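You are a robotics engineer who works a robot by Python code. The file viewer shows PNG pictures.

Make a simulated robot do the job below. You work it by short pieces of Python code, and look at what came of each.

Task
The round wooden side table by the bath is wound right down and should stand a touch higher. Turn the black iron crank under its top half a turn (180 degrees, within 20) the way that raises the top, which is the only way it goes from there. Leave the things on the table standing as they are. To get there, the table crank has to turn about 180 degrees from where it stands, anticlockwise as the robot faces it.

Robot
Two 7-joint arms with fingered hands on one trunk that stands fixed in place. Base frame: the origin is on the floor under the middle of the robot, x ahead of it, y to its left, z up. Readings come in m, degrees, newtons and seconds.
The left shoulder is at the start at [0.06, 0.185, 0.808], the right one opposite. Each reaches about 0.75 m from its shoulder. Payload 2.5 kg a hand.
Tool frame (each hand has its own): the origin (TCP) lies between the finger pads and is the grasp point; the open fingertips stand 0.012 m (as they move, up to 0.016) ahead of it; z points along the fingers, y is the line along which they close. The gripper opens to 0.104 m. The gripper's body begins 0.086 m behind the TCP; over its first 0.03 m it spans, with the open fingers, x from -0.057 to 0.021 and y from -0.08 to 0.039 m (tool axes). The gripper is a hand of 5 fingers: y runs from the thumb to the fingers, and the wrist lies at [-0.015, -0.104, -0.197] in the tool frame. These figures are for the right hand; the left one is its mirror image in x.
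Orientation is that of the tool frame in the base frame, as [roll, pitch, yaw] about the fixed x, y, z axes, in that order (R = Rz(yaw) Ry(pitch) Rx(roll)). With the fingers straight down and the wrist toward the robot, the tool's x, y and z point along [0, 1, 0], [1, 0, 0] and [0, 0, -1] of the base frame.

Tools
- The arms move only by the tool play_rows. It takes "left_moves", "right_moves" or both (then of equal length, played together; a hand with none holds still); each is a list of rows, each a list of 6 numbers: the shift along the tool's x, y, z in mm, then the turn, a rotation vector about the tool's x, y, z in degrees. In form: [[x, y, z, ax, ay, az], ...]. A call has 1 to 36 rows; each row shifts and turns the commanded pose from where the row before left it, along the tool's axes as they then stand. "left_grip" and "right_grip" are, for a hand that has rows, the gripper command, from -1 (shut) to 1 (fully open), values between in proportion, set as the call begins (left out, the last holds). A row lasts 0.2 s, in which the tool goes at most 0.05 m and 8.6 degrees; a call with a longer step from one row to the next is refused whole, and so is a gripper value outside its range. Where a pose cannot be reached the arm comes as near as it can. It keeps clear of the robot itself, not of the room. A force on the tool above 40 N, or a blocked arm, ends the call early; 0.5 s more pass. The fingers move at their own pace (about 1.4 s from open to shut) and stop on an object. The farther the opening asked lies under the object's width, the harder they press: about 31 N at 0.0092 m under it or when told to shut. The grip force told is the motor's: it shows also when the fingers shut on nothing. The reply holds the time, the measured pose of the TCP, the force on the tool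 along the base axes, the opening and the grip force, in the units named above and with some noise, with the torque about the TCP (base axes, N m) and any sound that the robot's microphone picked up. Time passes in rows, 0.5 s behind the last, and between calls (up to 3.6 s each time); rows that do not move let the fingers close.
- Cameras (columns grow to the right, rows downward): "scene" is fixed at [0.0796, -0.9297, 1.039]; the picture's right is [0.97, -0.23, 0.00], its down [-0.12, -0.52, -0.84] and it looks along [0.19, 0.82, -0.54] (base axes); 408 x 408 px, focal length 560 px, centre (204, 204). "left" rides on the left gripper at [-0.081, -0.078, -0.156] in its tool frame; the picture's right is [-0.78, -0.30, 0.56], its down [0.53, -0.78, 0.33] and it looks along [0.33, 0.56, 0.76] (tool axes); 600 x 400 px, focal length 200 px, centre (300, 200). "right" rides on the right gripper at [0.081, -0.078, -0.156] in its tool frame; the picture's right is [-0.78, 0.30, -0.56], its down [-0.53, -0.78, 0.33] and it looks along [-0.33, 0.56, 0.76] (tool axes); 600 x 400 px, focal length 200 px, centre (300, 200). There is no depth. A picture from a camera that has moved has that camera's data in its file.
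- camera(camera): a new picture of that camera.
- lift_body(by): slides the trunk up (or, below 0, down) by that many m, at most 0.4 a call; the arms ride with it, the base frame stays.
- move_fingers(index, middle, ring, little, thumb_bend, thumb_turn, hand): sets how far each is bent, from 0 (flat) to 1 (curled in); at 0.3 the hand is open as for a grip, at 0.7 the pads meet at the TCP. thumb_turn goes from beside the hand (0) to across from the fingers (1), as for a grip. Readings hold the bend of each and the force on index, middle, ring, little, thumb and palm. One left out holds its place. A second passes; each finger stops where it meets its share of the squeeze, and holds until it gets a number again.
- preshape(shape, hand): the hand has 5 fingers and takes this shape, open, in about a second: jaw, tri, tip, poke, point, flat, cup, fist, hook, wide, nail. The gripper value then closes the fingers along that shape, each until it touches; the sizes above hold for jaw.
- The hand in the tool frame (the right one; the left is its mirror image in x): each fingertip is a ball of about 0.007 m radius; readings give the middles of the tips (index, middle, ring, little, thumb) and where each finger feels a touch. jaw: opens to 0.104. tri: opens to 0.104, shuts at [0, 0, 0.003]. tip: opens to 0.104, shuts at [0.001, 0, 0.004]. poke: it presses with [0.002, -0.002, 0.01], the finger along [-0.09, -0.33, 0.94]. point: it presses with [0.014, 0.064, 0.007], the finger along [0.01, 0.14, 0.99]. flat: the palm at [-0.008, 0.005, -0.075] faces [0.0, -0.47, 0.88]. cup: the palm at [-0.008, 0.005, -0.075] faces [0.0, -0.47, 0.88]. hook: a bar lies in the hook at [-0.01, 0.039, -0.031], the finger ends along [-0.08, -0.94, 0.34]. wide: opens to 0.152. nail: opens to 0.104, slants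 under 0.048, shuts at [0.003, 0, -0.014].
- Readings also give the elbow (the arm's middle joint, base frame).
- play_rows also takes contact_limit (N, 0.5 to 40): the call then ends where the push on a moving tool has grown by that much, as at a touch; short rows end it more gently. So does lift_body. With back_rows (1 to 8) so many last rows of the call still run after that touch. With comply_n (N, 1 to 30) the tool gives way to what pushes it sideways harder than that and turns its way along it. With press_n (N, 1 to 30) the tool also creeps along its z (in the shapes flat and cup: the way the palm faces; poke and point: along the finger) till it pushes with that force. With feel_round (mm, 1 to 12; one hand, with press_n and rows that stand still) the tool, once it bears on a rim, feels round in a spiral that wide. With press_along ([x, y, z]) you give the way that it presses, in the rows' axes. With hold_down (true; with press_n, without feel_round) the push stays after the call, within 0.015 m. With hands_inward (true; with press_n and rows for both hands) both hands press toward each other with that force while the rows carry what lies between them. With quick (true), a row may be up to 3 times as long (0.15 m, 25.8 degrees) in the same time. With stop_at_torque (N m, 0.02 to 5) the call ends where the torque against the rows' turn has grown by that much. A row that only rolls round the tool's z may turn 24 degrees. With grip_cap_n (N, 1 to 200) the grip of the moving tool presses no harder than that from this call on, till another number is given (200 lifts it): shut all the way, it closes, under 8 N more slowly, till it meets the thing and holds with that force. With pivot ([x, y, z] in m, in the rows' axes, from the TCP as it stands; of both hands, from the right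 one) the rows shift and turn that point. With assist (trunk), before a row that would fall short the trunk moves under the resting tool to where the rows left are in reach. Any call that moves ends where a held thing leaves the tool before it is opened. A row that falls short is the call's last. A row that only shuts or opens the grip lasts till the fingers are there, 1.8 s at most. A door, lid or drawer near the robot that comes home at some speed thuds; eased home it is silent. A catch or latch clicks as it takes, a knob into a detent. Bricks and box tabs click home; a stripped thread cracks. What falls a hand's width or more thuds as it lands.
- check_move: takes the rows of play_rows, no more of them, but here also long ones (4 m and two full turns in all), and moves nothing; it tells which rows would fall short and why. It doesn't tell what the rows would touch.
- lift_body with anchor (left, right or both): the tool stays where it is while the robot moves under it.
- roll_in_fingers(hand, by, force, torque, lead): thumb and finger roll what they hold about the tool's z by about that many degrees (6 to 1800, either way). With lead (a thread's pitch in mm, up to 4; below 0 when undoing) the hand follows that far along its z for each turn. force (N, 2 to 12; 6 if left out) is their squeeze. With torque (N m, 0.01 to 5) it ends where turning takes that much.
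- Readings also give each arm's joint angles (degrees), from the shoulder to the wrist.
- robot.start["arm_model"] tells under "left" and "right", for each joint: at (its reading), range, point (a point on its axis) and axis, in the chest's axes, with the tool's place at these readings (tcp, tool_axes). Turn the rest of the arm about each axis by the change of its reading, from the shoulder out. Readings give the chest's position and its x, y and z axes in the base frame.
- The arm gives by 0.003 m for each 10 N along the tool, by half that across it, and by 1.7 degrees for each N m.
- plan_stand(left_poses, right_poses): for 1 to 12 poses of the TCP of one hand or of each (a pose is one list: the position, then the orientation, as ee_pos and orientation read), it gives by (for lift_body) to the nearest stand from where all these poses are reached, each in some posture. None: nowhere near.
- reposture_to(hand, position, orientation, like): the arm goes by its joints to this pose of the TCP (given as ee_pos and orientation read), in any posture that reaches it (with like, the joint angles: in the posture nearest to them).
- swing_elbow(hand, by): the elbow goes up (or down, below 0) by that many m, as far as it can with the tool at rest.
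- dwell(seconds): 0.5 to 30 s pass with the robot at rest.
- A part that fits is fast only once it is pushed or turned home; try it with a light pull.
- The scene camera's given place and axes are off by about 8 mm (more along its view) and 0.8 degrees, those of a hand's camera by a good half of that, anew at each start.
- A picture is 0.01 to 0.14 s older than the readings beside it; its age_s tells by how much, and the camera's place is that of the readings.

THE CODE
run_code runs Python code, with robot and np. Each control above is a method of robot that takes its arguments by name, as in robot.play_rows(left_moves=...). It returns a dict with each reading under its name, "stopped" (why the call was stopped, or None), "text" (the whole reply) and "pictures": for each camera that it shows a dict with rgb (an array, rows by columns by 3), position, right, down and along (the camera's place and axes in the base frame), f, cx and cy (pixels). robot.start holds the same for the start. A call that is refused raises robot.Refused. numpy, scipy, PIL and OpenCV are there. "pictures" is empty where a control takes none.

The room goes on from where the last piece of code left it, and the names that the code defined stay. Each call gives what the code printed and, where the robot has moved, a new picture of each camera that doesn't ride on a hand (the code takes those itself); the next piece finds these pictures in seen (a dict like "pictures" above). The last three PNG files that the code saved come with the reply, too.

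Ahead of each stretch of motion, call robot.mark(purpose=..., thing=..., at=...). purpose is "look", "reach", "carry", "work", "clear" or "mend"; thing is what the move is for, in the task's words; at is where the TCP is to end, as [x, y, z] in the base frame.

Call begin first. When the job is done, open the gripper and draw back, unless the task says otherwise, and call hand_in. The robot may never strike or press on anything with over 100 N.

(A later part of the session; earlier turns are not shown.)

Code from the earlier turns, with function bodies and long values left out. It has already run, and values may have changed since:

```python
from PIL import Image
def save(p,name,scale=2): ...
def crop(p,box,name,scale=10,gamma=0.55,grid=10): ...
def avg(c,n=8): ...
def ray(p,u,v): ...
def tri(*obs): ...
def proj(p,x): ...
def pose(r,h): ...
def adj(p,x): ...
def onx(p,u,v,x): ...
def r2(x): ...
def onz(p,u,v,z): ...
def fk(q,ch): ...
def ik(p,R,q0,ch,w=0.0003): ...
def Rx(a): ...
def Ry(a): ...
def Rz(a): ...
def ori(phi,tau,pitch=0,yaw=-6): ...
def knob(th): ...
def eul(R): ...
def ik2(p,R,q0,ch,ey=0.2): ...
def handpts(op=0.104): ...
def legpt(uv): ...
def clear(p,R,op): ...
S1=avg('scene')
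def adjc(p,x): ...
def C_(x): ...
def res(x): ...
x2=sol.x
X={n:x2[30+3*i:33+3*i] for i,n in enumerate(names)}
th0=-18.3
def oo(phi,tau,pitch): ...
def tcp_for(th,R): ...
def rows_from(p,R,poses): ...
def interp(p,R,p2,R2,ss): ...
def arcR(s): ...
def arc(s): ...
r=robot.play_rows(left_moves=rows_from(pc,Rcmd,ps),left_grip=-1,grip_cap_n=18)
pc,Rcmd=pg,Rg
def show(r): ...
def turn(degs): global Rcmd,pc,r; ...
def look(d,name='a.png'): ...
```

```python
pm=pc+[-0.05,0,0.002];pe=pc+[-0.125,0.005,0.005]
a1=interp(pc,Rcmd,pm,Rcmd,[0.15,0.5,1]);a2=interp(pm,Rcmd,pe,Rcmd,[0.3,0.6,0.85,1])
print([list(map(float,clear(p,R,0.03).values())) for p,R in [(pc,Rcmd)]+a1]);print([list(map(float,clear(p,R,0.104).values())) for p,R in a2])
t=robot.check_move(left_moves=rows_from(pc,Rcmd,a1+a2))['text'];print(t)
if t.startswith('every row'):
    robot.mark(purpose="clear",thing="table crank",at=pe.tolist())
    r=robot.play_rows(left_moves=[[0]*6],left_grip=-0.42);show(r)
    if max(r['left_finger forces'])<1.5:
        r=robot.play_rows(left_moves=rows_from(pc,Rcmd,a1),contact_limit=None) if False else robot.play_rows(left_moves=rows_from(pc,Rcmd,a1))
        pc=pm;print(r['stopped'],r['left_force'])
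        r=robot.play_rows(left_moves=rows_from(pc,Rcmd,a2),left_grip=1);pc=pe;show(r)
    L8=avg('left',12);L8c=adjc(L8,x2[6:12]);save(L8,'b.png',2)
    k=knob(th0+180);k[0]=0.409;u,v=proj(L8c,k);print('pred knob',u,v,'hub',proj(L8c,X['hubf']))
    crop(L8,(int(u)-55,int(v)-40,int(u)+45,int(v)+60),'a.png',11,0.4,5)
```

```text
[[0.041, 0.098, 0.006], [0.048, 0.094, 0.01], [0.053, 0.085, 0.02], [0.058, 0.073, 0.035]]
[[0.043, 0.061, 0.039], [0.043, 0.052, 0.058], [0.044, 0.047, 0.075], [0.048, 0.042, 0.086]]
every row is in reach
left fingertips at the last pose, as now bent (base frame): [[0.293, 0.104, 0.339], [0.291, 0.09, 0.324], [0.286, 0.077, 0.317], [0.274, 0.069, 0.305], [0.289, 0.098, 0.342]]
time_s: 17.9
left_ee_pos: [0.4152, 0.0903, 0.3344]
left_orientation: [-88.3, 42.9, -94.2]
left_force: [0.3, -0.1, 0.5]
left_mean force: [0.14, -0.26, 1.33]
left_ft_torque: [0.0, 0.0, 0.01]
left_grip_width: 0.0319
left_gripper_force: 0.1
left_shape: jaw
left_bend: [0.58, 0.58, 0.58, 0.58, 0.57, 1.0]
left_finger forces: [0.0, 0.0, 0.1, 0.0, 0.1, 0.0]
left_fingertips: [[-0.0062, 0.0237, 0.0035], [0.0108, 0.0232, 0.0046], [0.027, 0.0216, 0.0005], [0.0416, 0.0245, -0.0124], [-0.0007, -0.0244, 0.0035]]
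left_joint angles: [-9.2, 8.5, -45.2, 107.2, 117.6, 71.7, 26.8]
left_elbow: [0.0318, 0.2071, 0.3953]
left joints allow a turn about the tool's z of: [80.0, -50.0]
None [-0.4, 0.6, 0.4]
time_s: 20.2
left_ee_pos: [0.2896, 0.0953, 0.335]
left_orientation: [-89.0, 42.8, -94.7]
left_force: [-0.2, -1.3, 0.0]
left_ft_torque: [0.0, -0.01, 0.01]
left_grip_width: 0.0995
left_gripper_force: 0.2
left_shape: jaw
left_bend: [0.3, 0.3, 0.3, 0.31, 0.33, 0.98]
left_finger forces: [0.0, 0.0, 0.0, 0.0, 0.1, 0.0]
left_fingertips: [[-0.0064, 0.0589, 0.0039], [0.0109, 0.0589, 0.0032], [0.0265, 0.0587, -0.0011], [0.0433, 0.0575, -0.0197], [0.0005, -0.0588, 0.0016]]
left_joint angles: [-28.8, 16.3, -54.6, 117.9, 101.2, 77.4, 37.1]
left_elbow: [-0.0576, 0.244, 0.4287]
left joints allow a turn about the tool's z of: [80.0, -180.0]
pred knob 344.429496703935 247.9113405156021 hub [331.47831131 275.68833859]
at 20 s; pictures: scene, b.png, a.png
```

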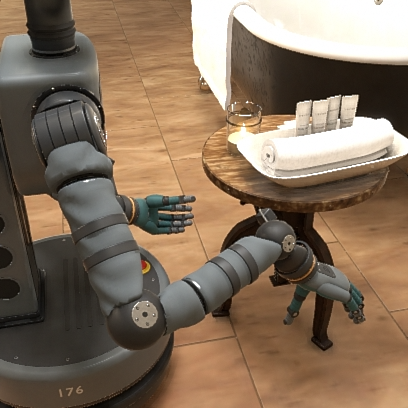

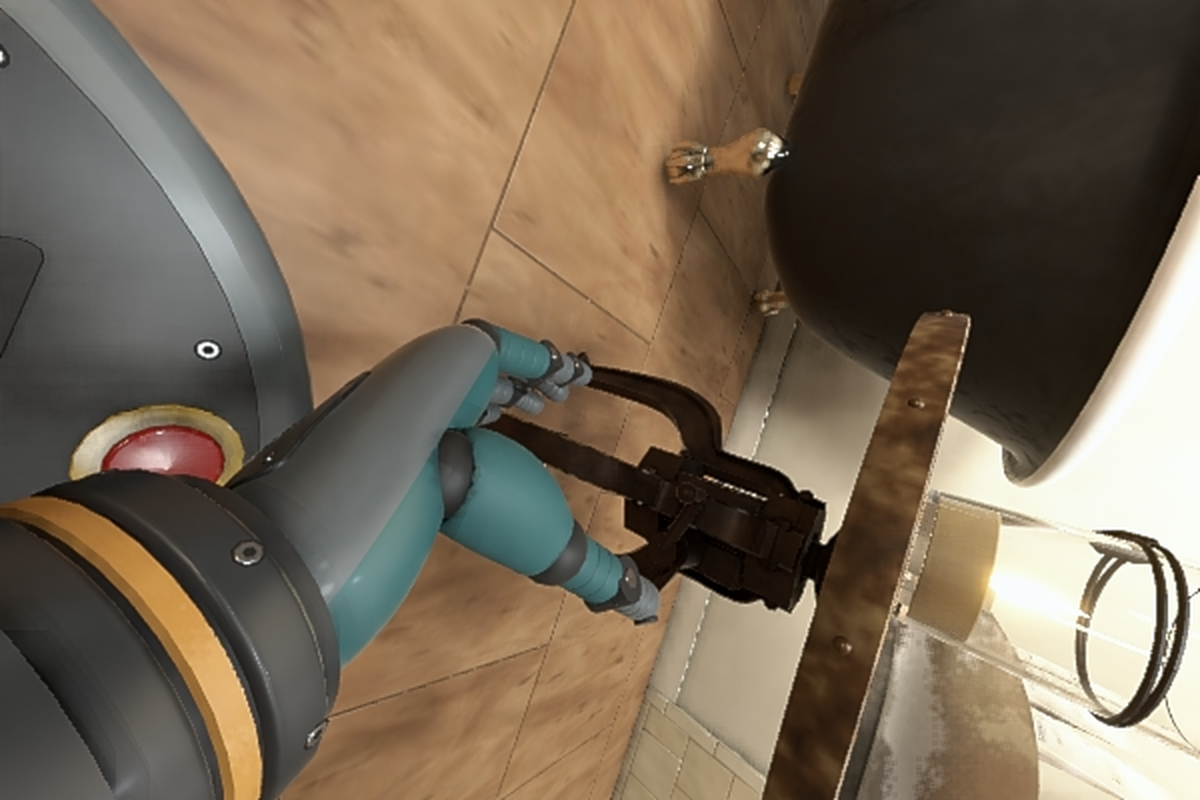

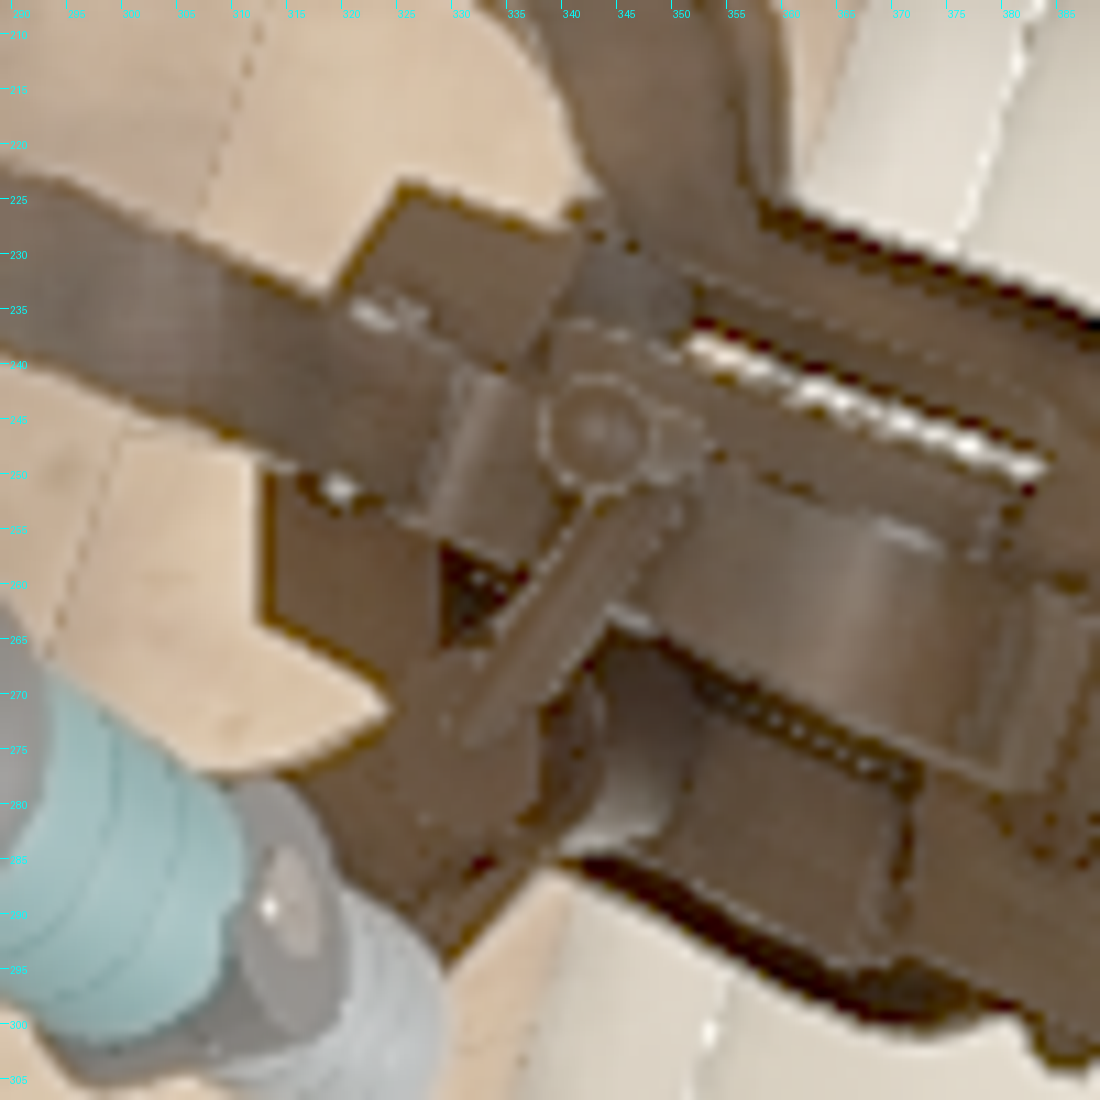

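```python
kk=onx(L8c,343.3,246.2,0.409);hh=onx(L8c,331,274.3,0.4343);print(kk,hh)
th=np.degrees(np.arctan2(kk[2]-hh[2],-(kk[1]-hh[1])));print('turned',th-th0)
S3=avg('scene')
crop(S1,(195,85,408,225),'a.png',5,1.0);crop(S3,(195,85,408,225),'b.png',5,1.0)
im=Image.new('RGB',(1065,1400));im.paste(Image.open('a.png'),(0,0));im.paste(Image.open('b.png'),(0,700));im.save('c.png')
import cv2,os
os.remove('a.png');os.remove('b.png')
for n,(x0_,y0_,x1_,y1_) in {'tubes':(290,92,362,135),'candle':(222,98,264,150),'tray':(240,135,400,192),'rim':(200,150,260,210),'foot':(305,325,340,355)}.items():
    a=S1['rgb'][y0_:y1_,x0_:x1_].mean(2);b=S3['rgb'][y0_:y1_,x0_:x1_].mean(2)
    w=cv2.createHanningWindow(a.shape[::-1],cv2.CV_64F);print(n,np.round(cv2.phaseCorrelate(a.copy(),b.copy(),w)[0],2))
```

```text
[0.409  0.0915 0.3296] [0.4343 0.0411 0.3137]
turned 180.79075520974231
tubes [ 0.15 -1.46]
candle [ 0.73 -1.91]
tray [ 0.06 -1.99]
rim [ 0.08 -1.92]
foot [ 0.08 -0.01]
at 20 s; pictures: c.png
```

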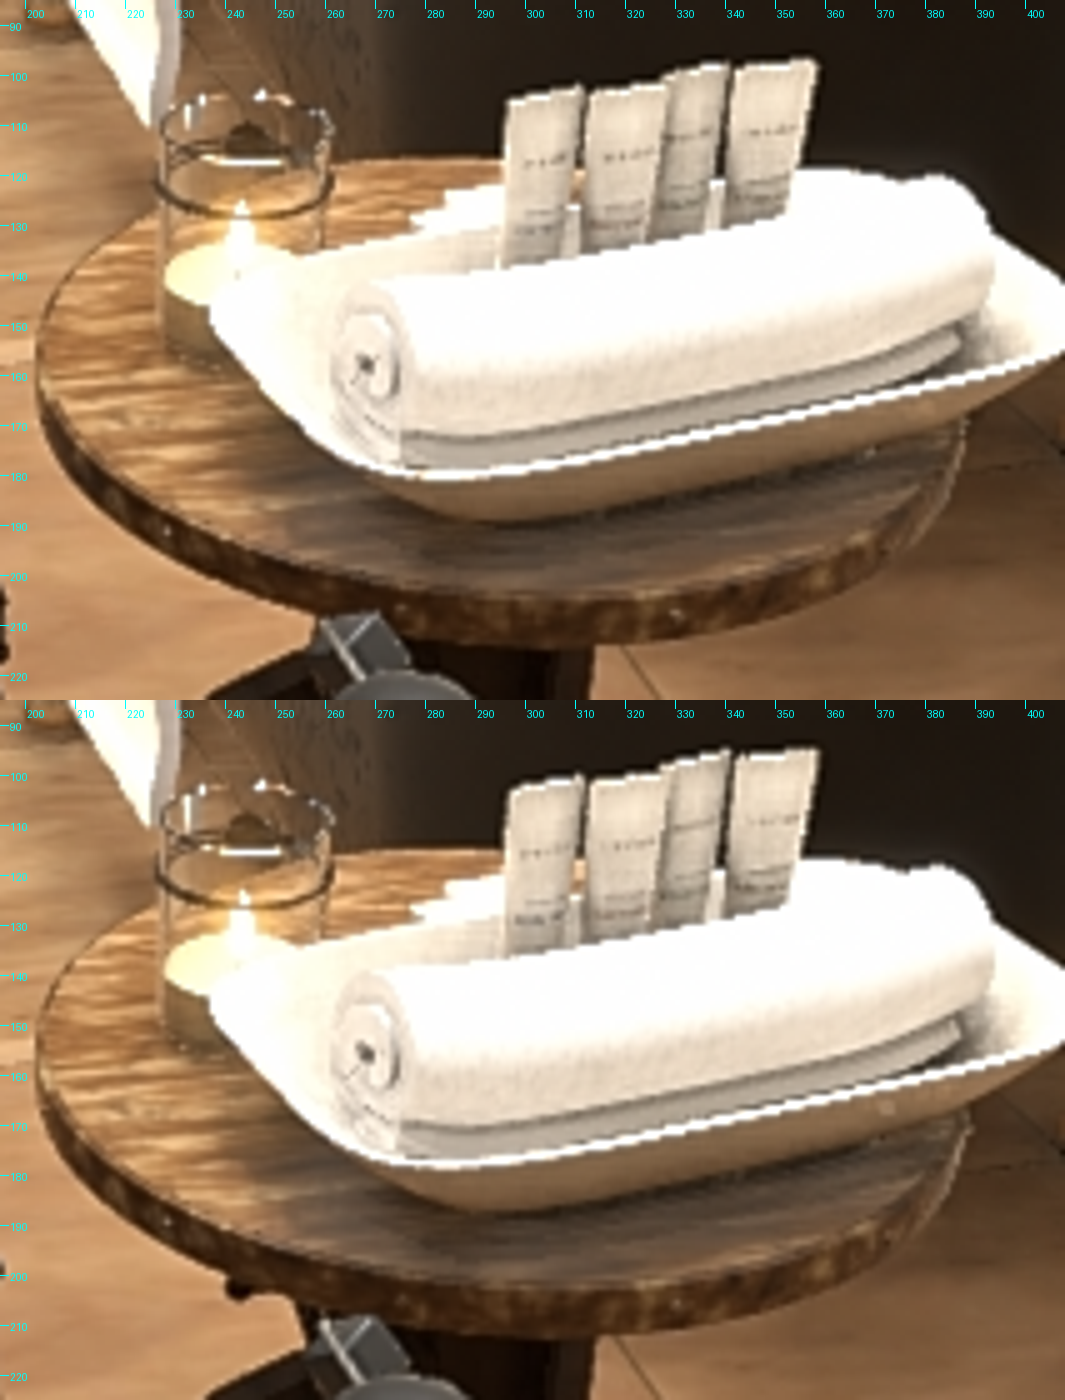

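Request:
hand_in()

```text
Handed in.
```

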